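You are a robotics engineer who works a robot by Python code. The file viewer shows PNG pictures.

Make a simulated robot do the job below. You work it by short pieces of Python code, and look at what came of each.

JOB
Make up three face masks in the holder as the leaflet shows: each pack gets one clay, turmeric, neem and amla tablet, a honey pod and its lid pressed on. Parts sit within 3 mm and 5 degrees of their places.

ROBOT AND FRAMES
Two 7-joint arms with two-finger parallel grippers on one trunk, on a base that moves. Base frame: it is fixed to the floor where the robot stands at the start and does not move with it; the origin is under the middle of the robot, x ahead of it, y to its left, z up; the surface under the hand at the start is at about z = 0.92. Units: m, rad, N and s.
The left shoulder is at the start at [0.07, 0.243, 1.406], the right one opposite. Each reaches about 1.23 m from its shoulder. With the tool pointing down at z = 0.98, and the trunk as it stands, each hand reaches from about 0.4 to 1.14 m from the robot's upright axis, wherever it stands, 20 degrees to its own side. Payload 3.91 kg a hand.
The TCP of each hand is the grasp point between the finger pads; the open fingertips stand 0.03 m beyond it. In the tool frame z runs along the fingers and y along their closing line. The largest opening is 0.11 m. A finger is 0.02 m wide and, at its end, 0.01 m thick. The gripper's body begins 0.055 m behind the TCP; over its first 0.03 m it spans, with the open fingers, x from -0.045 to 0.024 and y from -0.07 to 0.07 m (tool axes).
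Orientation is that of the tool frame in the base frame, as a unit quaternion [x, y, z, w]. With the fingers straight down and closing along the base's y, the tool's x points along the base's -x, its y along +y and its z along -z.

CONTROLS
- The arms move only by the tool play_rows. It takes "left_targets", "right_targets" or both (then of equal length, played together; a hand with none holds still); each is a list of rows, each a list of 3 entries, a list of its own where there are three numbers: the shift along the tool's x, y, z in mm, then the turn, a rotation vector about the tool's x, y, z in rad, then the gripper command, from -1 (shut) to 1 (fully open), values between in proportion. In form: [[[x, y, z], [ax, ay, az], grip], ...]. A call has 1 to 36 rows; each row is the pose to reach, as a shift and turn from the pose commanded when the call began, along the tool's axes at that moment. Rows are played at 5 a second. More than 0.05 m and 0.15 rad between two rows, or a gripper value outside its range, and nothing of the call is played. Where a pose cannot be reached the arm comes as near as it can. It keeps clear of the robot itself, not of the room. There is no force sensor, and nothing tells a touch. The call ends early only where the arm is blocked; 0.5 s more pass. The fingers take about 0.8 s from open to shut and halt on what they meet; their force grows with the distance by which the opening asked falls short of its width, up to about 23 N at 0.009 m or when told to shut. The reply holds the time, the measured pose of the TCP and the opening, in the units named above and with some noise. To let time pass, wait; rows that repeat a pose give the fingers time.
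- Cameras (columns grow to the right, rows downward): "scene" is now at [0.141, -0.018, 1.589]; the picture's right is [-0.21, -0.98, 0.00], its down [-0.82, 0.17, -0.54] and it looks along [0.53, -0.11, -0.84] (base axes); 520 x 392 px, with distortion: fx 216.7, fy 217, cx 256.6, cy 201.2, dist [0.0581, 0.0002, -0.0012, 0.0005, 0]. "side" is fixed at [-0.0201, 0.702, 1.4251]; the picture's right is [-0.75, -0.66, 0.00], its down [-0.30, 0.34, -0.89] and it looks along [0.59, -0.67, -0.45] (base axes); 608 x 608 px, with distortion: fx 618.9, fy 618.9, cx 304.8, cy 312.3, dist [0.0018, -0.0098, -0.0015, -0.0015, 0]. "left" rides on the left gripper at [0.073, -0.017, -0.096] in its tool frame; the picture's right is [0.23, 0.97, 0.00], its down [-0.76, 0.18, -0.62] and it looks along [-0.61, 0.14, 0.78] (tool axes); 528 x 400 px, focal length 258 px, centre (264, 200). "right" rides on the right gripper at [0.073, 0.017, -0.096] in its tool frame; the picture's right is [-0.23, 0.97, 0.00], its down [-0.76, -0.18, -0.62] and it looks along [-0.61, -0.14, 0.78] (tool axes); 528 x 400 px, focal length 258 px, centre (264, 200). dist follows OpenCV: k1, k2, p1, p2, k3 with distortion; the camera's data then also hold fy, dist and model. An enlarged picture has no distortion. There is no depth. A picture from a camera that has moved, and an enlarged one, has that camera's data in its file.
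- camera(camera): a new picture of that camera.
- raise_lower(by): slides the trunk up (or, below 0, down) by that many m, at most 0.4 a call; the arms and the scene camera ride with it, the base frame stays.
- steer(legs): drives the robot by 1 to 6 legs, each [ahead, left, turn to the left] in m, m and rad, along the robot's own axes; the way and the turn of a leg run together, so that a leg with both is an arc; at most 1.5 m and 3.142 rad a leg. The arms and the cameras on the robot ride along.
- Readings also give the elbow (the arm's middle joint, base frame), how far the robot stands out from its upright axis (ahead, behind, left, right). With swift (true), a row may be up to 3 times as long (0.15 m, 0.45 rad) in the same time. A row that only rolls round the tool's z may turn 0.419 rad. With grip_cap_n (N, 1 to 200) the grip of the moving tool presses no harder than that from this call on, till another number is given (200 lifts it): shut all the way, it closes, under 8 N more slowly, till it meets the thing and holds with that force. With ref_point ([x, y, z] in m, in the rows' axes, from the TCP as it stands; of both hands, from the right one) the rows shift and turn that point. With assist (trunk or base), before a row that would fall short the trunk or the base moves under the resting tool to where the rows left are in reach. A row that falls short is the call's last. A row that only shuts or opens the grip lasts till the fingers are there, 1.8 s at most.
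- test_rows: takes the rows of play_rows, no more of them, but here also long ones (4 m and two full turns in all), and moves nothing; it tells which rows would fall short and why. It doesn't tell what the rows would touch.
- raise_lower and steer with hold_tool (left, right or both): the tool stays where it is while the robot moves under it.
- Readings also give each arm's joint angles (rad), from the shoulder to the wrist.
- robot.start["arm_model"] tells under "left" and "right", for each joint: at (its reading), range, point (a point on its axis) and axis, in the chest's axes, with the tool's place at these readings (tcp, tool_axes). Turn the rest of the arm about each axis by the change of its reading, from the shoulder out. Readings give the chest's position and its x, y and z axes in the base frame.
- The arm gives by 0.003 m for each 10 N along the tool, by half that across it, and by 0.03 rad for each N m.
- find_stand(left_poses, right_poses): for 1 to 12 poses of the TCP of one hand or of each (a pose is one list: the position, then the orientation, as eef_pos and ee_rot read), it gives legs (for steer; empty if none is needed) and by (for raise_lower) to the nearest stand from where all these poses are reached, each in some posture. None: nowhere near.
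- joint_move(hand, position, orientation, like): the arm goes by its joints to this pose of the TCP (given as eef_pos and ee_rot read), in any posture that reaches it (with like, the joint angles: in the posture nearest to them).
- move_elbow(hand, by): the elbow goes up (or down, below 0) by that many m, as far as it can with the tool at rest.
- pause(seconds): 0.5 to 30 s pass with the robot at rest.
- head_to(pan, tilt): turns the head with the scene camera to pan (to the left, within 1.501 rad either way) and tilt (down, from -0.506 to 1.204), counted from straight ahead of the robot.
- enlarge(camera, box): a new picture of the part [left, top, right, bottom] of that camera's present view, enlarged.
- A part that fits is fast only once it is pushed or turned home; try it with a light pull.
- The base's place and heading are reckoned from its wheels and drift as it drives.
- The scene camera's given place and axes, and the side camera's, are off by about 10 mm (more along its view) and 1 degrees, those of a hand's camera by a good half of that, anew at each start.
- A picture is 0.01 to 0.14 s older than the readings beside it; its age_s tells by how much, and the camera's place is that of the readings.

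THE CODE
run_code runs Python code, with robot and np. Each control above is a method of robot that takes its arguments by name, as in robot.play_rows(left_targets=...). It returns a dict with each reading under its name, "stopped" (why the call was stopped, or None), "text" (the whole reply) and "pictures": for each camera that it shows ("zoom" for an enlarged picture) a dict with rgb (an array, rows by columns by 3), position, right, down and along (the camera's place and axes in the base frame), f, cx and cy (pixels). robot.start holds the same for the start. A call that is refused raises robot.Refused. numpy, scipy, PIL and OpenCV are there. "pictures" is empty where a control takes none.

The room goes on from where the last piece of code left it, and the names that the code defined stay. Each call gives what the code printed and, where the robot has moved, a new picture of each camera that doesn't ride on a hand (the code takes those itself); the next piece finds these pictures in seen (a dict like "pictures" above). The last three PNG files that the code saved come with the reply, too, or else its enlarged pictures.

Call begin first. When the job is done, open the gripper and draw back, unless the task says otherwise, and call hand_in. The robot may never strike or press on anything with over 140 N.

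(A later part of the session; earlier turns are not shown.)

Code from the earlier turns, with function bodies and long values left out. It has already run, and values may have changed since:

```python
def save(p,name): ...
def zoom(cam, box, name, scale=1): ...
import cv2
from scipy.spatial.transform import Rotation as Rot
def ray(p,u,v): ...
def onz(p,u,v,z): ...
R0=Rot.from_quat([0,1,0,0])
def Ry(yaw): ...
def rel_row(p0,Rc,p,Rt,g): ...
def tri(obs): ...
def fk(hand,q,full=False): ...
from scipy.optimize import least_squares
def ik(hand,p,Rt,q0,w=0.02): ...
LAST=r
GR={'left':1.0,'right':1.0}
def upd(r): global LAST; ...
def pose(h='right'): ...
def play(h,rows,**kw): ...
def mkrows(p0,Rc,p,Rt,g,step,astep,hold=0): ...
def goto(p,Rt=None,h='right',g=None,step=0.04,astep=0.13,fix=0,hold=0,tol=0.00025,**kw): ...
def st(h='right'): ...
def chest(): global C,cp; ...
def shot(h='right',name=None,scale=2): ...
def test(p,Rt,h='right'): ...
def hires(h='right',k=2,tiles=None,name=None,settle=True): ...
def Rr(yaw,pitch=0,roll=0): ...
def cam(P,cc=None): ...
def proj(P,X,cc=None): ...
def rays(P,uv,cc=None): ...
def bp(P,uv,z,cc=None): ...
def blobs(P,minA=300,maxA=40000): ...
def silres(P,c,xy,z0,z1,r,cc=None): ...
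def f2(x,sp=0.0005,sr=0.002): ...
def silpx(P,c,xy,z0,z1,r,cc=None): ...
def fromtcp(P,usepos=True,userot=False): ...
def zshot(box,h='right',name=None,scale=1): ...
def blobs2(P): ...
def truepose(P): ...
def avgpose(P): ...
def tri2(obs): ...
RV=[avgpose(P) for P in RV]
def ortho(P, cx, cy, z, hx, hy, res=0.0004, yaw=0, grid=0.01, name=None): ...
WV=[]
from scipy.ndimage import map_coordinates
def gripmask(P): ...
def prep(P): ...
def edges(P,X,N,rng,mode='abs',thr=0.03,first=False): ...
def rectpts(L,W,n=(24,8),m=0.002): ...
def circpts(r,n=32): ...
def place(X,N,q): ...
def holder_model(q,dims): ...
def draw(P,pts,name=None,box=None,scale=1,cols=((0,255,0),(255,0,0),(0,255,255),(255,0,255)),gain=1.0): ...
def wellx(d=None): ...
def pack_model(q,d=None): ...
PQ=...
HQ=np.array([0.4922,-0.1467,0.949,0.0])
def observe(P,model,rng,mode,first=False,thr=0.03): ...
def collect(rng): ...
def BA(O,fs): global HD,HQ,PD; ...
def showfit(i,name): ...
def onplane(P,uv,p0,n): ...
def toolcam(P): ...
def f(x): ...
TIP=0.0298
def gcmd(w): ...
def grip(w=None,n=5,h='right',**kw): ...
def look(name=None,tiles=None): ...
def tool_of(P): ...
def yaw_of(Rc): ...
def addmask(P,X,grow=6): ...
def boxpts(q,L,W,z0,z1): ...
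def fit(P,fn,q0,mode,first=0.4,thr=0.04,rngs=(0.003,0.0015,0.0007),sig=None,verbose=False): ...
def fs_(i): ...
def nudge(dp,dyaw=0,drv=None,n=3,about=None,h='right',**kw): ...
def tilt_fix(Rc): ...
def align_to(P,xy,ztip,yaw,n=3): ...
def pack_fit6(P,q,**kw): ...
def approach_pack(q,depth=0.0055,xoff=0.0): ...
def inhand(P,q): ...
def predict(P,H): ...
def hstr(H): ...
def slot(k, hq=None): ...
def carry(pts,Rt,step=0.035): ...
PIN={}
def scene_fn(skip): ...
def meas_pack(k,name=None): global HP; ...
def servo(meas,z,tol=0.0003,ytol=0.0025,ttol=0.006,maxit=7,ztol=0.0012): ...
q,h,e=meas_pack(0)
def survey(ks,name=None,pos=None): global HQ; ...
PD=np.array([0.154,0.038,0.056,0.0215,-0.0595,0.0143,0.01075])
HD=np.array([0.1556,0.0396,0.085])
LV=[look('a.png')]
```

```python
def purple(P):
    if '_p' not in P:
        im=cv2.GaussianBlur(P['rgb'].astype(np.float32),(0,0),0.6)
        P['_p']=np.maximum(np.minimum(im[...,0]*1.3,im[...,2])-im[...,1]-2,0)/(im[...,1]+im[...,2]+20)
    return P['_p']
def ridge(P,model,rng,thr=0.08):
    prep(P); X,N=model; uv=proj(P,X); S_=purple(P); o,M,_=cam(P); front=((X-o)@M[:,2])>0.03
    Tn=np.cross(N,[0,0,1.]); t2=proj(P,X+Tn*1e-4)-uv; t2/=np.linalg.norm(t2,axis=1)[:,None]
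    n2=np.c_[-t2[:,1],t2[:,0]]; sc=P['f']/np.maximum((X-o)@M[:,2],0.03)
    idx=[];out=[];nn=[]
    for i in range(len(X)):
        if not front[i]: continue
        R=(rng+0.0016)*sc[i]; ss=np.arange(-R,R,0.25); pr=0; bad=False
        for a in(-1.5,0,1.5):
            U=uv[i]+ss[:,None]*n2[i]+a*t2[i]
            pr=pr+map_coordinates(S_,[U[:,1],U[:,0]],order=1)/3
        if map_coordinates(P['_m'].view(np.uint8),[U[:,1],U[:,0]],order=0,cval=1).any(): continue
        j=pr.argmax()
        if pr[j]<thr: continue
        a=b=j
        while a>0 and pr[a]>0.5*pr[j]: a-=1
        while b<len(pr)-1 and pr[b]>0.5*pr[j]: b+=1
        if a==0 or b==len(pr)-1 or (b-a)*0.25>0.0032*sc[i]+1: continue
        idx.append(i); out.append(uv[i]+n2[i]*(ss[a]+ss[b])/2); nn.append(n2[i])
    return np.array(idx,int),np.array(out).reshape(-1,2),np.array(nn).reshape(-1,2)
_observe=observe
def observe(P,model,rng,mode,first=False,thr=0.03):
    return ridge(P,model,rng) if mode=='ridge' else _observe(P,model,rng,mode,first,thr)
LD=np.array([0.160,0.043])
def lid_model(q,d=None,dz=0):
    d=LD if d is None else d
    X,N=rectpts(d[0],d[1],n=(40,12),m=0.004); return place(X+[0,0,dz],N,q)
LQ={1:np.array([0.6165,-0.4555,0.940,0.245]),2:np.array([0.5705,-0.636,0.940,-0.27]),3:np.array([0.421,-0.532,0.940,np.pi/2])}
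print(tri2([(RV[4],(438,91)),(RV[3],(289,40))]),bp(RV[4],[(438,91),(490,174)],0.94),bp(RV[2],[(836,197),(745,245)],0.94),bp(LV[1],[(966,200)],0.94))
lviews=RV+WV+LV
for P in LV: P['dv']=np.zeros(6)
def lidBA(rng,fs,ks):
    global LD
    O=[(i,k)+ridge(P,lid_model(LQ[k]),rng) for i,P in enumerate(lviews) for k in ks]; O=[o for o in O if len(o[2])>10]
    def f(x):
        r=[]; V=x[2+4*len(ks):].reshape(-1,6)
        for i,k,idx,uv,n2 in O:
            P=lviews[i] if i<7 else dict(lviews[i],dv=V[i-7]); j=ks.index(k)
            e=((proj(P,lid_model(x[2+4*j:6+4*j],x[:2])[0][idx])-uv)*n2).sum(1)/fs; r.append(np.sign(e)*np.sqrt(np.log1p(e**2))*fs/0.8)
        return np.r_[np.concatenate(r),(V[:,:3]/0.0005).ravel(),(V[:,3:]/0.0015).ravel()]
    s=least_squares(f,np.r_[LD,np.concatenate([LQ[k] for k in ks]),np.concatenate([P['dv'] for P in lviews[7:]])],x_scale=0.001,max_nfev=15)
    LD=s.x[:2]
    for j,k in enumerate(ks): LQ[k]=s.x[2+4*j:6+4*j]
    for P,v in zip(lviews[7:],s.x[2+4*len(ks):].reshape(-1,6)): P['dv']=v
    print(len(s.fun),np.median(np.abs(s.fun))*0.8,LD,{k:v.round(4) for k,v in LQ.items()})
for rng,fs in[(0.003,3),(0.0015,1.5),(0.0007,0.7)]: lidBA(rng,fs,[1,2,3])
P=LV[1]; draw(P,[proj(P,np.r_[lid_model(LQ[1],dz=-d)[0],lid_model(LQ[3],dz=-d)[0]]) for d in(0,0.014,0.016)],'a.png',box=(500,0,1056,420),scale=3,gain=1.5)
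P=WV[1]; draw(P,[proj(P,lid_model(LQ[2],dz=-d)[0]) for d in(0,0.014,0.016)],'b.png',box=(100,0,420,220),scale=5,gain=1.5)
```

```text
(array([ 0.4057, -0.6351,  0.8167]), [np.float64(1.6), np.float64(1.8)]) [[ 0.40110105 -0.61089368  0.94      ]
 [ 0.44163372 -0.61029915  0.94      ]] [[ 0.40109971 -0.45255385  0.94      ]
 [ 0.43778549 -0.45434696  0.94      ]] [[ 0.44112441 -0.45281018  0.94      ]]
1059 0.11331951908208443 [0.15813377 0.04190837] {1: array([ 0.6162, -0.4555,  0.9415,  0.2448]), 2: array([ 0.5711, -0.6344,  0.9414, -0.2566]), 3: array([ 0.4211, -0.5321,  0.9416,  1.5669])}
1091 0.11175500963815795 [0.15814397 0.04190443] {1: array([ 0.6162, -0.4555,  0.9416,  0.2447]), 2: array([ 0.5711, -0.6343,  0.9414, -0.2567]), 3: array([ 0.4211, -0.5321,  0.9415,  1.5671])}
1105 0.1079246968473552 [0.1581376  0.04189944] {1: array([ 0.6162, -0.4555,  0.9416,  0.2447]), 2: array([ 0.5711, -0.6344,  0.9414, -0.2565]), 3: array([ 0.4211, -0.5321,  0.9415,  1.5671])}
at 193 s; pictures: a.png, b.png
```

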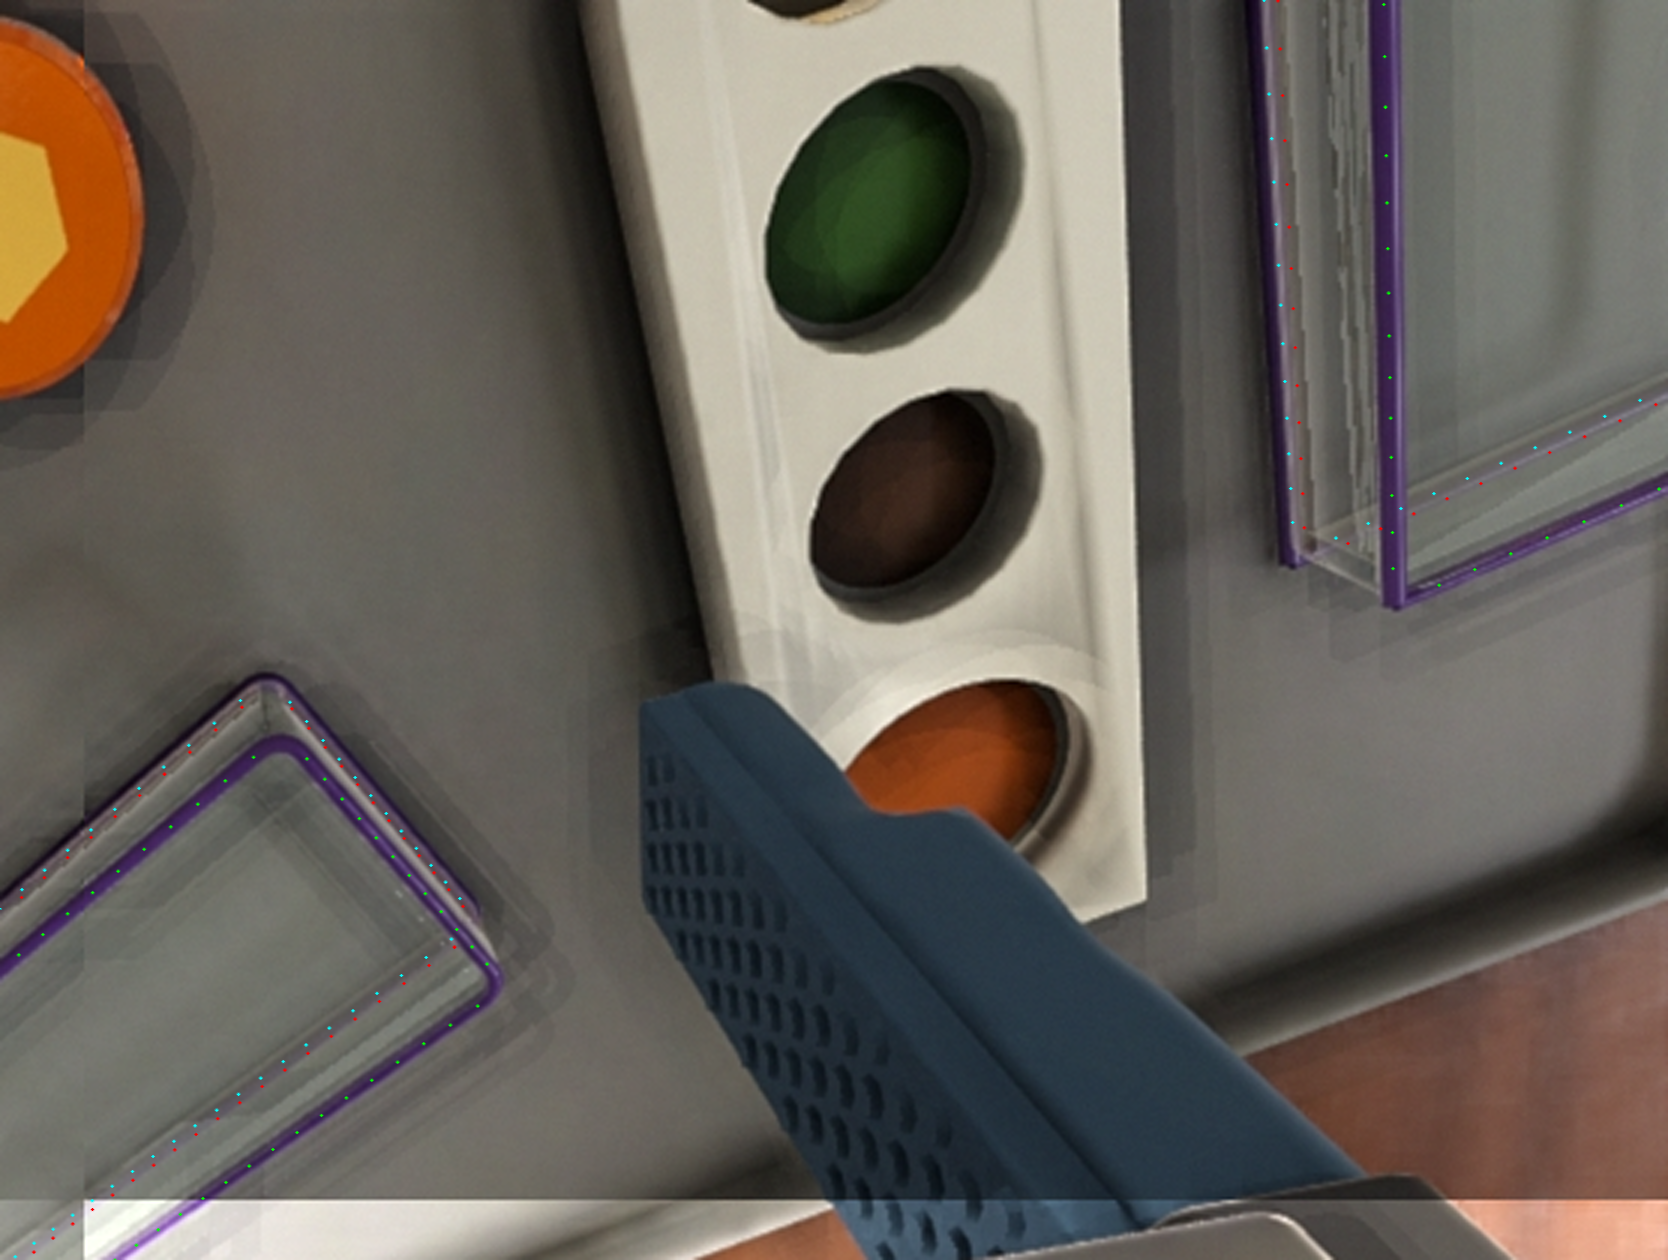

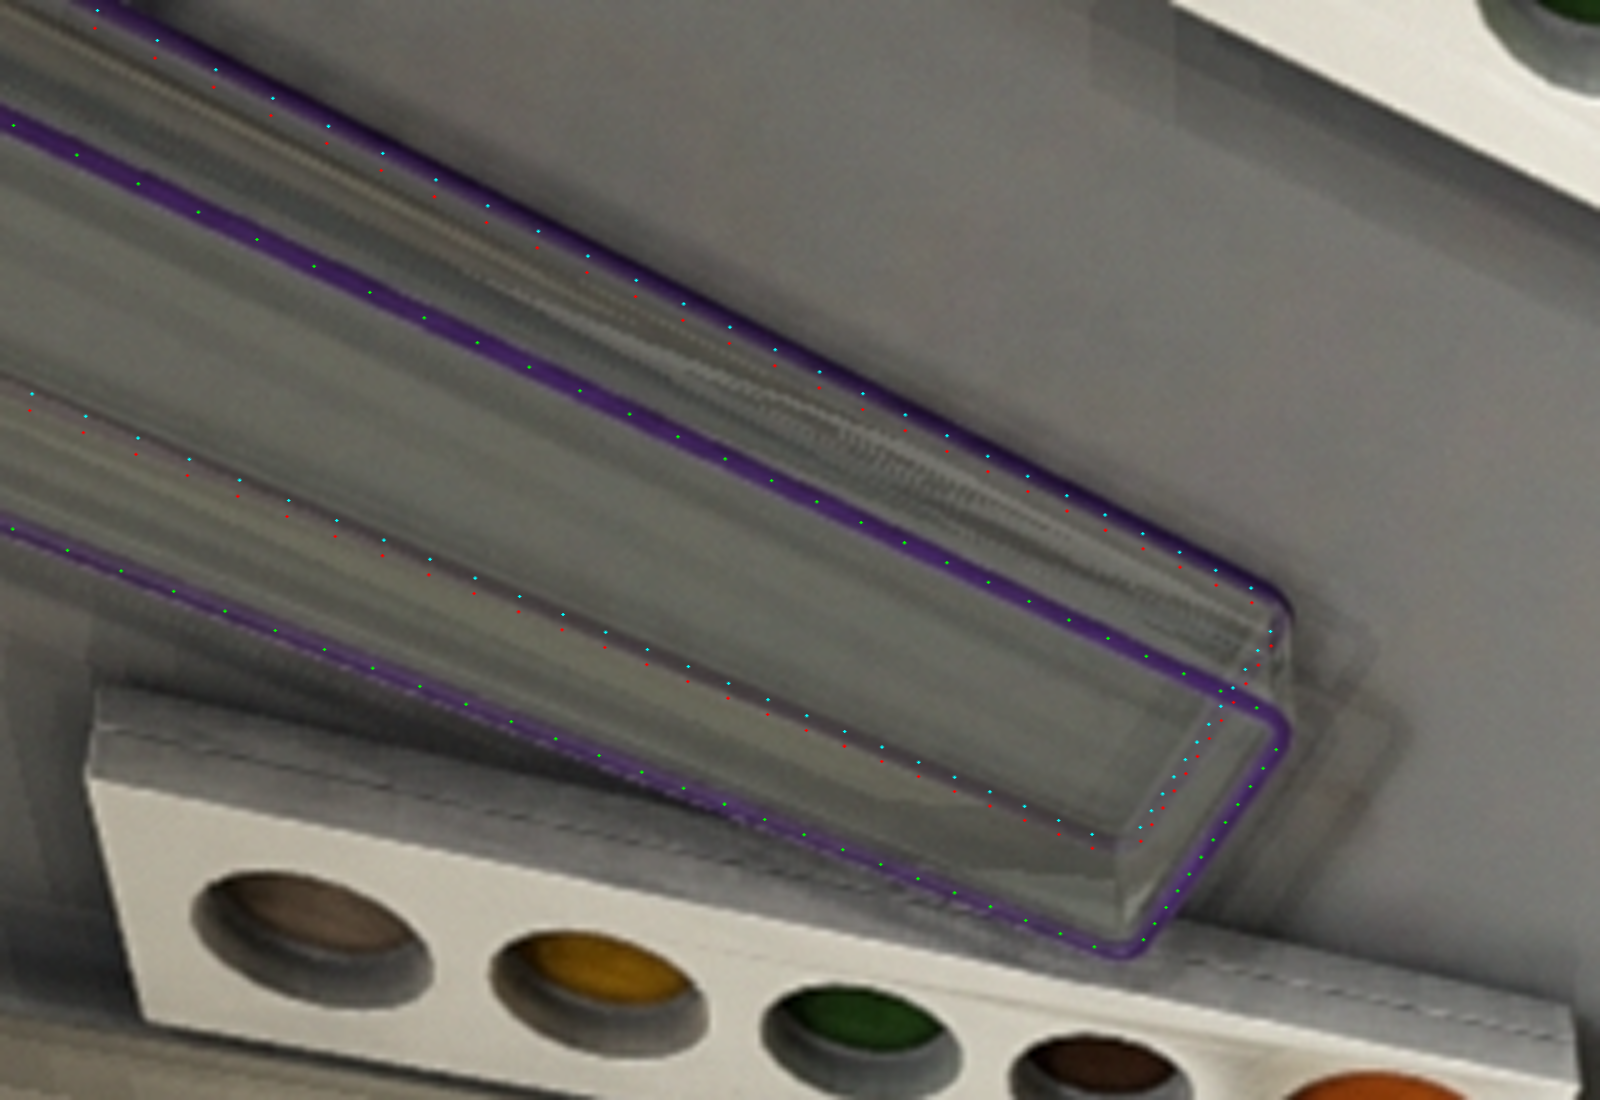

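```python
def approach_pack(q,depth=0.0055,xoff=0.0,hs=(0.010,0.010,0.002),tol=0.0007):
    for zt in hs+(-depth,):
        P=look(); q,i=fit(P,pack_model,q,'bright')
        xy=q[:2]+xoff*np.array([np.cos(q[3]),np.sin(q[3])])
        d,rv,tip=align_to(P,xy,q[2]+zt,q[3]); print(q.round(4),fs_(i),(d*1000).round(1),np.degrees(rv).round(2))
        assert i['inl']>60
        nudge(d,drv=rv,about=tip,n=3)
    P=look(); q,i=fit(P,pack_model,q,'bright'); xy=q[:2]+xoff*np.array([np.cos(q[3]),np.sin(q[3])])
    d,rv,tip=align_to(P,xy,q[2]-depth,q[3]); print('left',(d*1000).round(1),np.degrees(rv).round(2))
    if abs(d[2])>0.0006: nudge([0,0,d[2]])
    return q,P
q=PQ['C']; xo=0.008
p,Rc=pose(); goto((p[0],p[1],1.02),Rc); grip(0.043)
goto((q[0],q[1]+xo,1.02),Ry(q[3])); goto((q[0],q[1]+xo,q[2]+TIP+0.018),Ry(q[3]),step=0.02); st()
qa,P=approach_pack(q,xoff=xo); draw(P,[],'a.png',box=(200,0,860,500),scale=2,gain=1.3)
```

```text
right [ 0.4833 -0.4951  0.9821] rpy [ 0.    0.   85.95] w 0.0424 q [0.853, 1.573, -1.389, 1.822, 1.422, -1.047, -1.21] elb [0.0498, -0.5808, 1.4286] out [0.66, 0.27, 0.781, 0.858] t 198.6
[ 0.4791 -0.5055  0.9377  1.4941] n164 inl146 med0.23 [-2.8 -1.6 -5.4] [-0.03  0.01 -0.3 ]
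[ 0.4792 -0.5048  0.9391  1.4953] n174 inl153 med0.25 [-0.6  0.8 -0.9] [-0.17 -0.02  0.21]
[ 0.4801 -0.5048  0.9377  1.4947] n171 inl150 med0.25 [-0.1 -0.2 -7.6] [-0.16  0.    0.22]
[ 0.4787 -0.5047  0.9385  1.4956] n161 inl144 med0.24 [-0.8 -0.5 -7.2] [ 0.27 -0.12 -0.28]
left [ 0.7 -0.9 -1.5] [ 0.3  -0.22 -0.26]
at 206 s; pictures: scene, side, a.png
```

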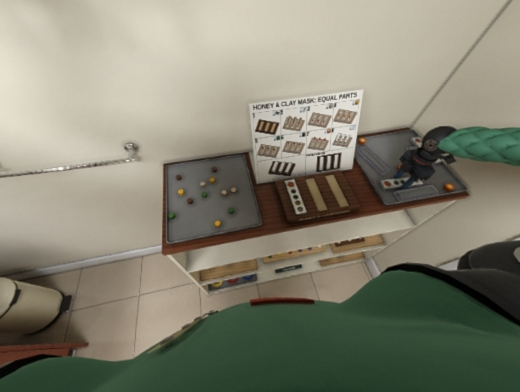

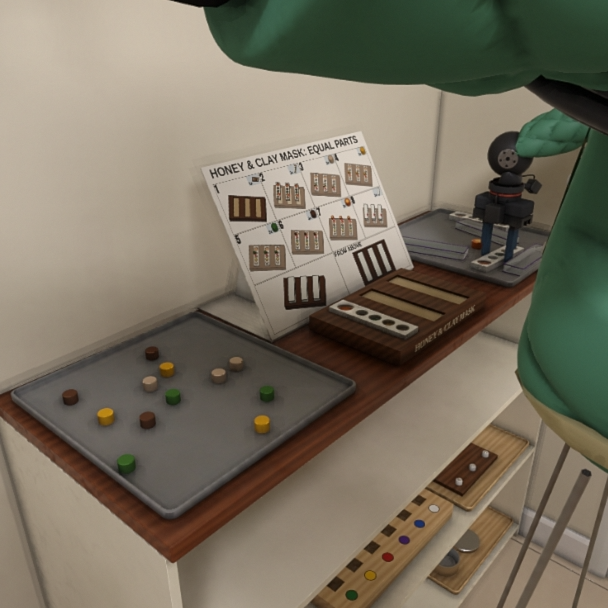

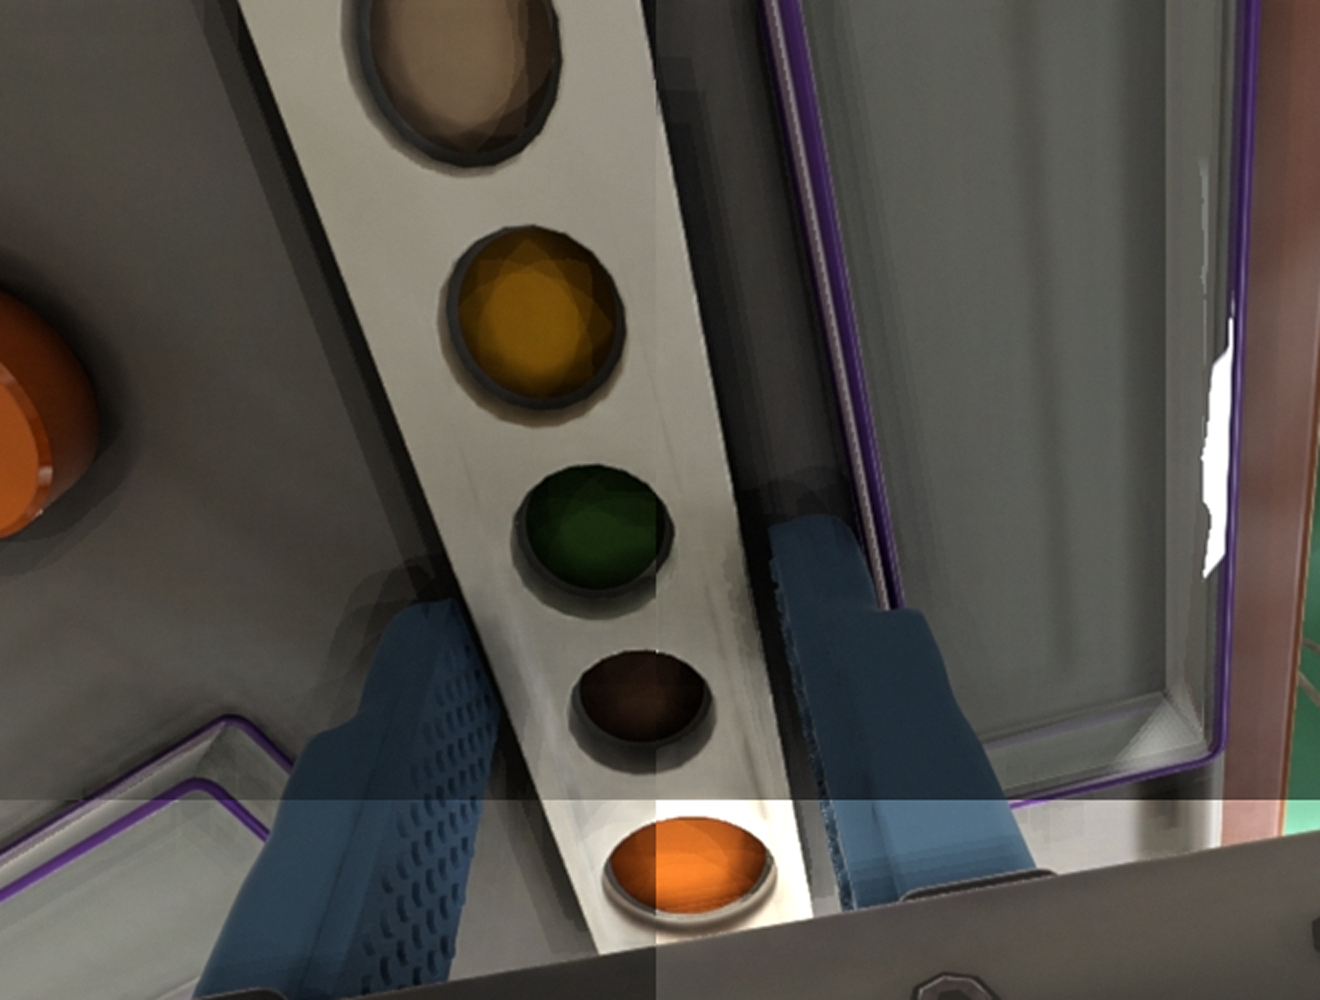

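```python
PIN[0]=np.array([0.0003,0.0005,0.0082,0.0])
print(grip(None,n=5)); nudge([0,0,0.025],n=5)
P=look(); H0=(np.array([xo,0,TIP-0.0055]),R0.inv())
q,i=pack_fit6(P,predict(P,H0)); HP=inhand(P,q); print(hstr(HP),fs_(i)); assert i['inl']>80
def to_slot(k):
    p,Rc=pose(); carry([(p[0],p[1],1.05)],Rc); s_=slot(k)
    carry([(0.50,-0.42,1.05),(s_[0]+HP[0][0],s_[1],1.04)],Ry(s_[3]))
    goto((s_[0]+HP[0][0],s_[1],HQ[2]+0.013+0.008+HP[0][2]),Ry(s_[3]),step=0.015,fix=1); st()
to_slot(1)
q,h,e=meas_pack(1)
ok,q,h,e=servo(lambda:meas_pack(1,'a.png'),0.0155); print(ok)
```

```text
0.037
[ 7.15  0.28 23.43] rpy [ 0.3   0.34 -0.19] n146 inl129 med0.30
right [ 0.4982 -0.1467  0.9929] rpy [ 0.   -0.11 -0.23] w 0.037 q [0.82, 1.21, -1.281, 2.185, 1.112, -1.375, 0.986] elb [0.1913, -0.5307, 1.3013] out [0.659, 0.27, 0.782, 0.824] t 219.4
pack-slot mm [-1.79 -0.48 21.45] yaw -0.24 tilt [0.29 0.29] | n145 inl129 med0.25 | n196 inl178 med0.32 | [ 7.14  0.25 23.53] rpy [ 0.17  0.29 -0.19] holder [ 0.9  0.2 -0.2]
pack-slot mm [-1.78 -0.49 21.49] yaw -0.24 tilt [0.31 0.27] | n144 inl129 med0.25 | n199 inl177 med0.34 | [ 7.15  0.25 23.52] rpy [ 0.18  0.29 -0.19] holder [ 0.9  0.2 -0.3]
pack-slot mm [ 0.13 -1.82 15.42] yaw 0.22 tilt [-0.13  0.51] | n144 inl131 med0.25 | n195 inl166 med0.32 | [ 7.14  0.25 23.52] rpy [ 0.17  0.31 -0.19] holder [1.8 0.3 0.5]
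pack-slot mm [ 0.67 -0.41 15.66] yaw -0.25 tilt [-0.26 -0.34] | n144 inl131 med0.26 | n193 inl169 med0.36 | [ 7.15  0.25 23.52] rpy [ 0.19  0.32 -0.17] holder [ 1.   1.4 -0.3]
pack-slot mm [ 0.16  0.66 15.8 ] yaw 0.11 tilt [0.2  0.17] | n146 inl133 med0.27 | n191 inl169 med0.36 | [ 7.15  0.26 23.51] rpy [ 0.19  0.33 -0.17] holder [ 0.4  0.7 -0.4]
pack-slot mm [ 0.47  0.7  15.69] yaw 0.25 tilt [0.16 0.15] | n146 inl133 med0.28 | n191 inl169 med0.32 | [ 7.15  0.26 23.51] rpy [ 0.19  0.33 -0.16] holder [ 0.1  0.7 -0.4]
pack-slot mm [-1.14  0.03 14.92] yaw 0.15 tilt [0.11 0.09] | n145 inl130 med0.26 | n190 inl164 med0.33 | [ 7.13  0.24 23.58] rpy [ 0.11  0.24 -0.14] holder [ 0.5  1.4 -0.8]
pack-slot mm [ 0.19 -0.53 15.29] yaw -0.36 tilt [0.1  0.18] | n144 inl129 med0.25 | n190 inl165 med0.37 | [ 7.14  0.24 23.54] rpy [ 0.09  0.28 -0.14] holder [ 1.   0.5 -1. ]
pack-slot mm [ 0.6   0.21 15.47] yaw 0.15 tilt [ 0.05 -0.28] | n144 inl131 med0.28 | n193 inl169 med0.35 | [ 7.14  0.25 23.53] rpy [ 0.1   0.28 -0.12] holder [ 0.3  1.1 -0.6]
False
at 230 s; pictures: scene, side, a.png
```

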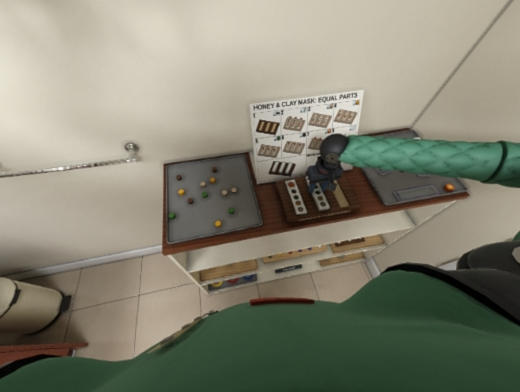

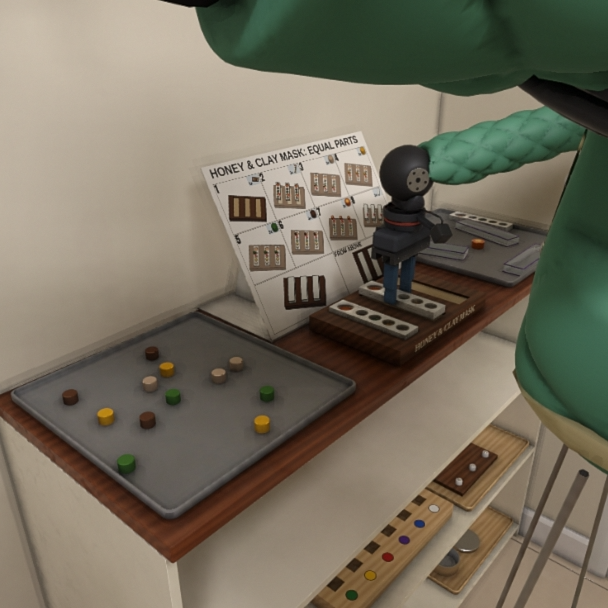

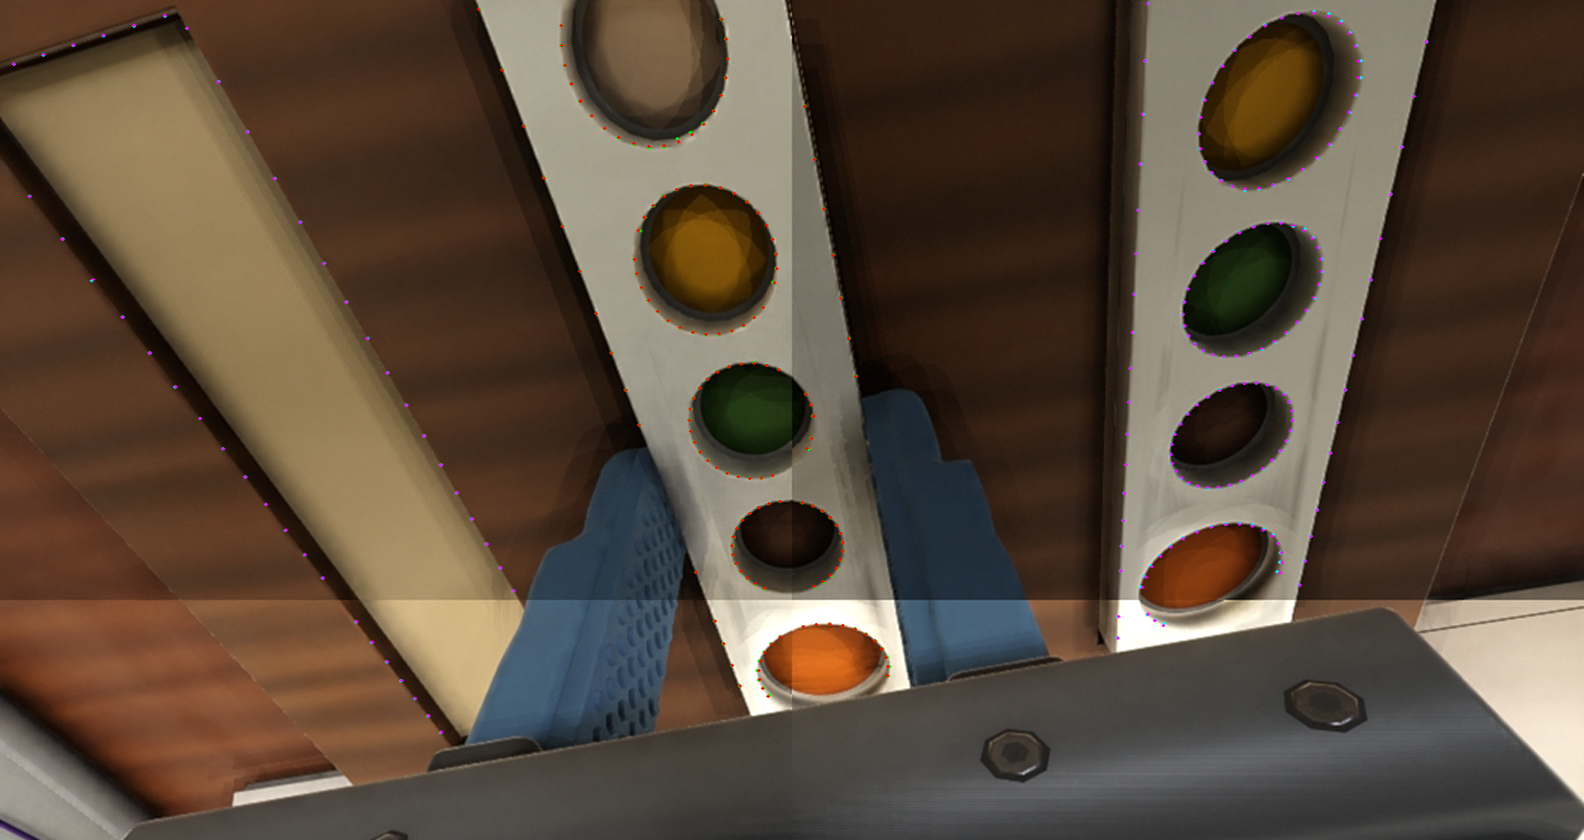

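```python
def hop(dp,drv=(0,0,0),about=None,up=0.006,h='right'):
    p,Rc=pose(h); dR=Rot.from_rotvec(drv); dp=np.array(dp,float)
    if about is not None: dp=dp+dR.apply(p-about)-(p-about)
    rv=[float(x) for x in Rc.inv().apply(dR.as_rotvec())]
    top=max(dp[2],0)+up
    pts=[[0,0,top*0.6],[dp[0],dp[1],top],[dp[0],dp[1],top],[dp[0],dp[1],top+(dp[2]-top)*0.4],[dp[0],dp[1],top+(dp[2]-top)*0.8],dp,dp]
    rows=[[[float(x) for x in Rc.inv().apply(a)*1000],rv if k else [0,0,0],GR[h]] for k,a in enumerate(pts)]
    return play(h,rows)
def servo(meas,z,tol=0.00035,ytol=0.0035,ttol=0.009,maxit=7,ztol=0.0012,gain=0.9,start=False):
    for it in range(maxit):
        q,h,e=meas()
        tl=(q[4:]-h[4:]) if len(q)>4 else np.zeros(2)
        if not(start and it==0) and np.abs(e[:2]).max()<tol and abs(e[3])<ytol and abs(e[2]-z)<ztol and np.abs(tl).max()<ttol: return True,q,h,e
        drv=np.r_[-tl*(np.abs(tl)>ttol*0.7),-e[3]*(abs(e[3])>ytol*0.6)]*0.7
        hop([-e[0]*gain,-e[1]*gain,z-e[2]],drv=drv,about=q[:3])
    q,h,e=meas()
    return False,q,h,e
ok,q,h,e=servo(lambda:meas_pack(1,'a.png'),0.0155,start=True); print(ok)
```

```text
pack-slot mm [-0.32  0.27 14.99] yaw 0.16 tilt [ 0.04 -0.28] | n144 inl131 med0.27 | n191 inl165 med0.35 | [ 7.14  0.25 23.54] rpy [ 0.09  0.27 -0.13] holder [ 1.   1.  -0.2]
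pack-slot mm [ 0.45 -1.28 15.81] yaw 0.15 tilt [ 0.06 -0.22] | n144 inl129 med0.26 | n192 inl164 med0.35 | [ 7.14  0.25 23.53] rpy [ 0.11  0.32 -0.13] holder [ 0.9  0.9 -0.3]
pack-slot mm [ 0.07  1.14 15.71] yaw 0.16 tilt [ 0.12 -0.22] | n144 inl128 med0.27 | n192 inl170 med0.38 | [ 7.17  0.25 23.48] rpy [ 0.17  0.36 -0.13] holder [0.  0.3 0. ]
pack-slot mm [ 0.08 -0.73 14.75] yaw -0.35 tilt [ 0.15 -0.15] | n145 inl131 med0.26 | n190 inl165 med0.33 | [ 7.16  0.25 23.48] rpy [ 0.19  0.36 -0.12] holder [ 0.6  0.8 -1. ]
pack-slot mm [ 0.38  0.58 16.8 ] yaw 0.18 tilt [ 0.26 -0.1 ] | n145 inl129 med0.28 | n196 inl169 med0.34 | [ 7.18  0.26 23.44] rpy [ 0.24  0.41 -0.12] holder [ 0.9  0.6 -0.3]
pack-slot mm [-0.81  0.11 14.61] yaw 0.22 tilt [ 0.16 -0.18] | n146 inl132 med0.26 | n189 inl167 med0.31 | [ 7.14  0.24 23.55] rpy [ 0.14  0.29 -0.09] holder [ 0.7  0.5 -1.2]
pack-slot mm [-0.35 -0.95 15.7 ] yaw -0.29 tilt [ 0.19 -0.13] | n146 inl130 med0.26 | n193 inl163 med0.35 | [ 7.16  0.25 23.51] rpy [ 0.15  0.32 -0.1 ] holder [-0.4  0.8 -0.5]
pack-slot mm [-0.47  0.66 15.73] yaw -0.29 tilt [ 0.22 -0.09] | n145 inl130 med0.26 | n193 inl168 med0.35 | [ 7.17  0.25 23.47] rpy [ 0.17  0.36 -0.11] holder [ 0.3  0.2 -0.3]
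False
at 245 s; pictures: scene, side, a.png
```

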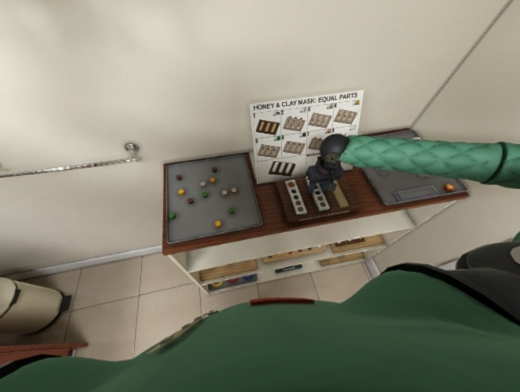

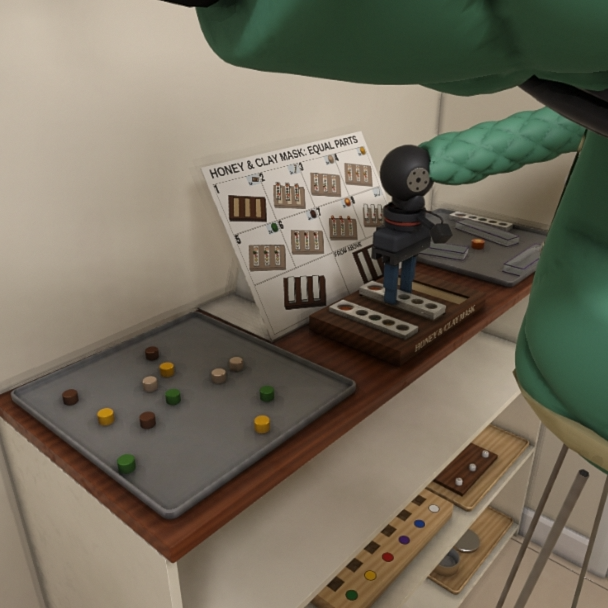

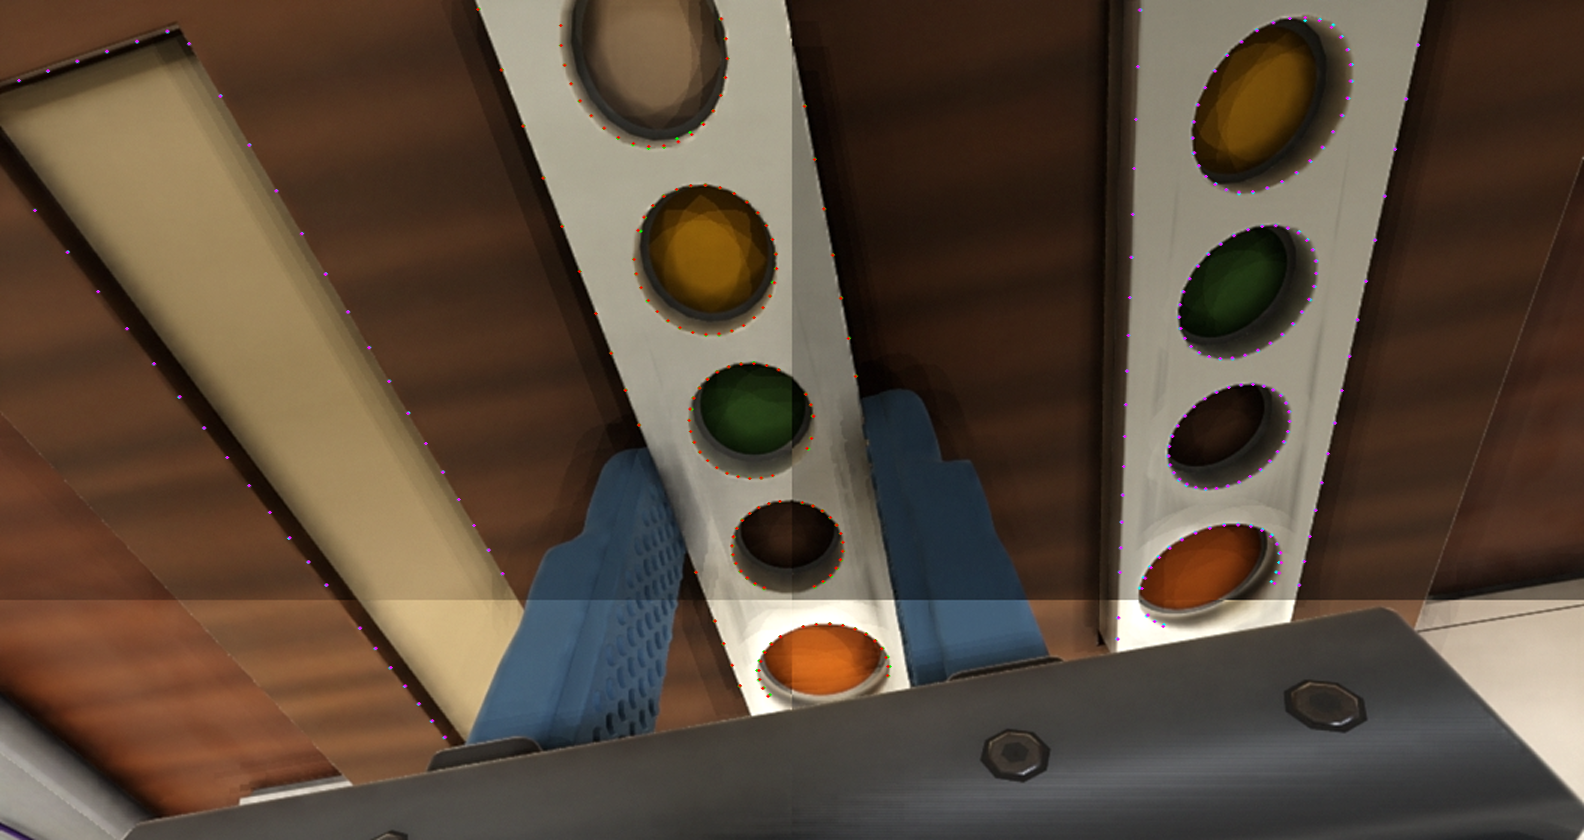

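```python
def meas_pack(k,name=None,short=True):
    global HP
    P=look(); q,i=pack_fit6(P,predict(P,HP)); HP=inhand(P,q)
    Pm=addmask(P,boxpts(q,PD[0],PD[1],-0.013,0))
    h,j=fit(Pm,scene_fn(k),np.r_[HQ,0,0],'abs',first=0.35,thr=0.05,sig=[0.002,0.002,0.0015,0.01,0.002,0.002])
    s_=slot(k,h); e=q[:4]-s_
    print('t%.1f'%LAST['t'],'pack-slot mm',(e[:3]*1000).round(2),'yaw',np.degrees(e[3]).round(2),'tilt',np.degrees(q[4:]-h[4:]).round(2),'|',i['inl'],j['inl'],'|',(HP[0]*1000).round(1))
    if name: draw(P,[i['uv'],i['m'],j['uv'],j['m']],name,box=(0,0,1056,560),scale=1.5,gain=1.3)
    return q,h,e
for it in range(8):
    q,h,e=meas_pack(1); print('    ',LAST['right_joint angles'],LAST['chest position'],LAST['robot x, y, heading'])
nudge([-e[0],-e[1],0])
for it in range(10):
    q,h,e=meas_pack(1,'a.png'); print('    ',LAST['right_joint angles'],LAST['chest position'],LAST['robot x, y, heading'])
```

```text
t245.6 pack-slot mm [-0.51  0.68 15.76] yaw -0.28 tilt [ 0.25 -0.09] | 130 169 | [ 7.2  0.3 23.5]
     [0.803, 1.201, -1.279, 2.176, 1.091, -1.365, 0.991] [-0.0396, 0.2025, 1.447] [-0.0491, 0.2014, -0.002]
t246.1 pack-slot mm [-0.51  0.67 15.78] yaw -0.28 tilt [ 0.24 -0.08] | 129 168 | [ 7.2  0.3 23.5]
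     [0.803, 1.201, -1.279, 2.176, 1.091, -1.365, 0.991] [-0.0396, 0.2025, 1.447] [-0.0491, 0.2014, -0.002]
t246.7 pack-slot mm [-0.5   0.66 15.75] yaw -0.29 tilt [ 0.22 -0.08] | 129 173 | [ 7.2  0.3 23.5]
     [0.803, 1.201, -1.279, 2.176, 1.091, -1.365, 0.991] [-0.0396, 0.2025, 1.447] [-0.0491, 0.2014, -0.002]
t247.2 pack-slot mm [-0.51  0.67 15.77] yaw -0.29 tilt [ 0.25 -0.06] | 131 170 | [ 7.2  0.3 23.4]
     [0.803, 1.201, -1.279, 2.176, 1.091, -1.365, 0.991] [-0.0396, 0.2025, 1.447] [-0.0491, 0.2014, -0.002]
t247.7 pack-slot mm [-0.5   0.67 15.77] yaw -0.28 tilt [ 0.26 -0.09] | 126 169 | [ 7.2  0.2 23.5]
     [0.803, 1.201, -1.279, 2.176, 1.091, -1.365, 0.991] [-0.0396, 0.2025, 1.447] [-0.0491, 0.2014, -0.002]
t248.2 pack-slot mm [-0.52  0.65 15.74] yaw -0.27 tilt [ 0.24 -0.1 ] | 128 171 | [ 7.2  0.2 23.5]
     [0.803, 1.201, -1.279, 2.176, 1.091, -1.365, 0.991] [-0.0396, 0.2025, 1.447] [-0.0491, 0.2014, -0.002]
t248.7 pack-slot mm [-0.5   0.66 15.75] yaw -0.28 tilt [ 0.23 -0.09] | 130 172 | [ 7.2  0.3 23.5]
     [0.803, 1.201, -1.279, 2.176, 1.091, -1.365, 0.991] [-0.0396, 0.2025, 1.447] [-0.0491, 0.2014, -0.002]
t249.2 pack-slot mm [-0.51  0.67 15.77] yaw -0.28 tilt [ 0.24 -0.06] | 130 169 | [ 7.2  0.3 23.4]
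     [0.803, 1.201, -1.279, 2.176, 1.091, -1.365, 0.991] [-0.0396, 0.2025, 1.447] [-0.0491, 0.2014, -0.002]
t250.9 pack-slot mm [ 0.25  0.16 15.05] yaw -0.28 tilt [ 0.25 -0.05] | 130 167 | [ 7.2  0.3 23.4]
     [0.803, 1.201, -1.278, 2.173, 1.091, -1.365, 0.99] [-0.0396, 0.2025, 1.447] [-0.0491, 0.2014, -0.002]
t251.4 pack-slot mm [ 0.27  0.13 15.05] yaw -0.28 tilt [ 0.23 -0.07] | 131 164 | [ 7.2  0.3 23.4]
     [0.803, 1.201, -1.278, 2.173, 1.091, -1.365, 0.99] [-0.0396, 0.2025, 1.447] [-0.0491, 0.2014, -0.002]
t251.9 pack-slot mm [ 0.26  0.12 15.04] yaw -0.27 tilt [ 0.23 -0.07] | 133 164 | [ 7.2  0.3 23.5]
     [0.803, 1.201, -1.278, 2.173, 1.091, -1.365, 0.99] [-0.0396, 0.2025, 1.447] [-0.0491, 0.2014, -0.002]
t252.4 pack-slot mm [ 0.27  0.14 15.02] yaw -0.28 tilt [ 0.22 -0.08] | 132 165 | [ 7.2  0.2 23.5]
     [0.803, 1.201, -1.278, 2.173, 1.091, -1.365, 0.99] [-0.0396, 0.2025, 1.447] [-0.0491, 0.2014, -0.002]
t253.0 pack-slot mm [ 0.26  0.14 15.04] yaw -0.27 tilt [ 0.22 -0.06] | 133 165 | [ 7.2  0.3 23.5]
     [0.803, 1.201, -1.278, 2.173, 1.091, -1.365, 0.99] [-0.0396, 0.2025, 1.447] [-0.0491, 0.2014, -0.002]
t253.5 pack-slot mm [ 0.27  0.13 15.05] yaw -0.27 tilt [ 0.24 -0.06] | 132 164 | [ 7.2  0.2 23.4]
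     [0.803, 1.201, -1.278, 2.173, 1.091, -1.365, 0.99] [-0.0396, 0.2025, 1.447] [-0.0491, 0.2014, -0.002]
t254.0 pack-slot mm [ 0.27  0.15 15.04] yaw -0.27 tilt [ 0.24 -0.07] | 131 167 | [ 7.2  0.3 23.4]
     [0.803, 1.201, -1.278, 2.173, 1.091, -1.365, 0.99] [-0.0396, 0.2025, 1.447] [-0.0491, 0.2014, -0.002]
t254.5 pack-slot mm [ 0.27  0.14 15.03] yaw -0.27 tilt [ 0.24 -0.07] | 132 166 | [ 7.2  0.2 23.5]
     [0.803, 1.201, -1.278, 2.173, 1.091, -1.365, 0.99] [-0.0396, 0.2025, 1.447] [-0.0491, 0.2014, -0.002]
t255.0 pack-slot mm [ 0.27  0.13 15.04] yaw -0.27 tilt [ 0.23 -0.07] | 131 169 | [ 7.2  0.2 23.5]
     [0.803, 1.201, -1.278, 2.173, 1.091, -1.365, 0.99] [-0.0396, 0.2025, 1.447] [-0.0491, 0.2014, -0.002]
t255.5 pack-slot mm [ 0.28  0.14 15.02] yaw -0.27 tilt [ 0.2  -0.08] | 133 168 | [ 7.2  0.2 23.5]
     [0.803, 1.201, -1.278, 2.173, 1.091, -1.365, 0.99] [-0.0396, 0.2025, 1.447] [-0.0491, 0.2014, -0.002]
at 256 s; pictures: scene, side, a.png
```

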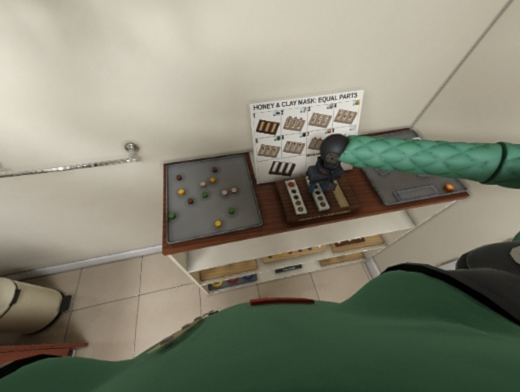

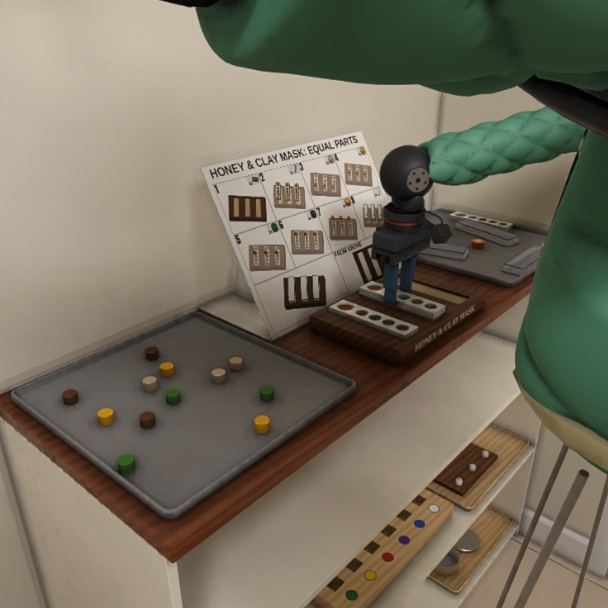

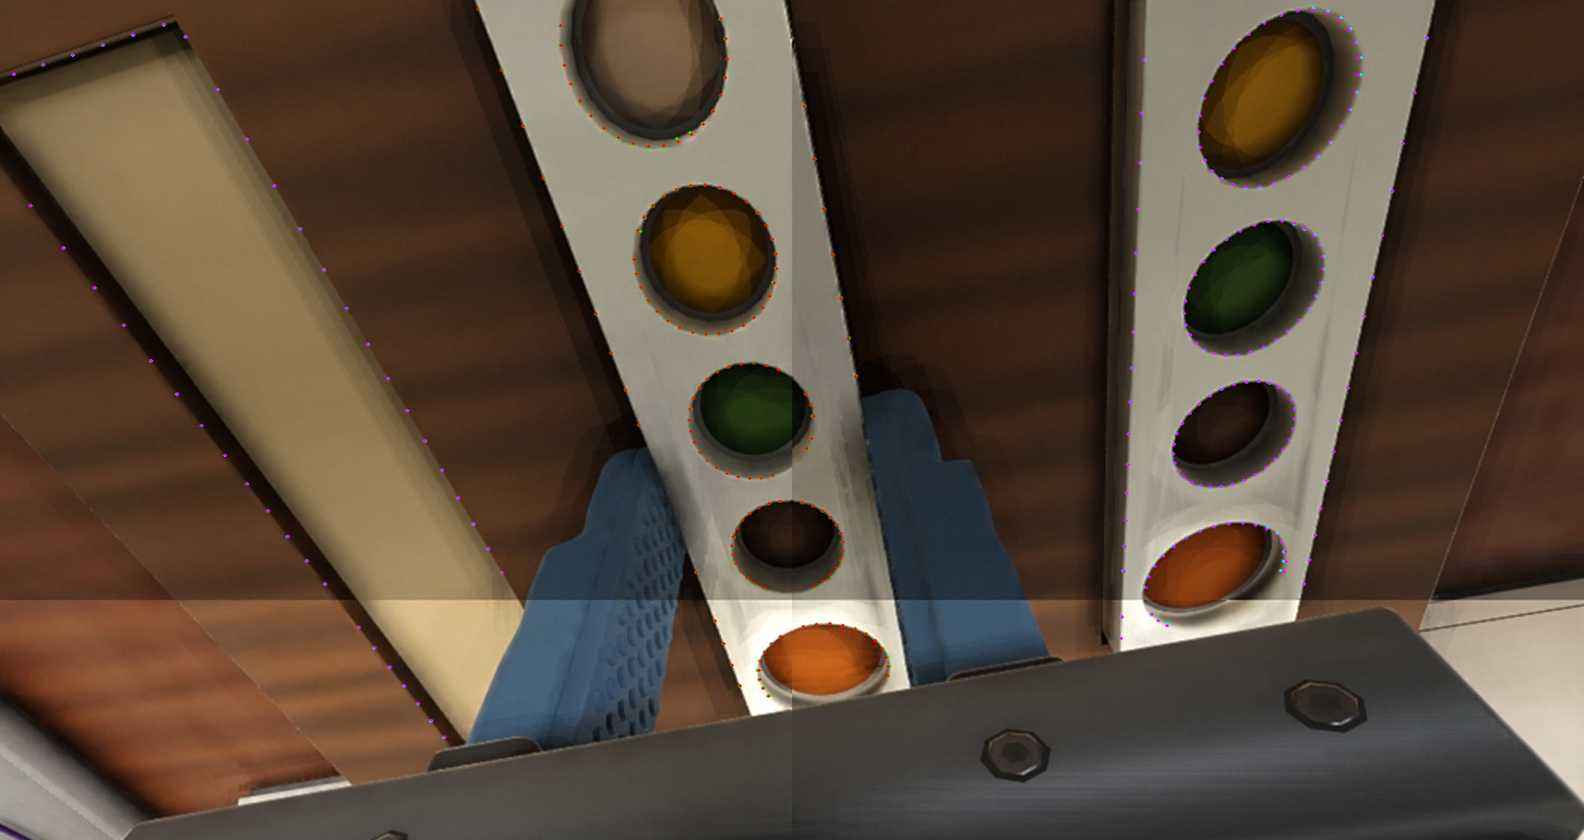

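```python
nudge([-0.0001,0,-0.0035],dyaw=0.001,n=3); q,h,e=meas_pack(1)
if e[2]<0.0124:
    nudge([-e[0]*0.4,-e[1]*0.4,0.0075-e[2]],n=3); q,h,e=meas_pack(1,'a.png')
```

```text
t256.9 pack-slot mm [-0.5  -0.04 12.4 ] yaw -0.25 tilt [ 0.16 -0.08] | 131 163 | [ 7.2  0.2 23.5]
at 257 s; pictures: scene, side, 654_zoom.png, 655_zoom.png, 656_zoom.png
```

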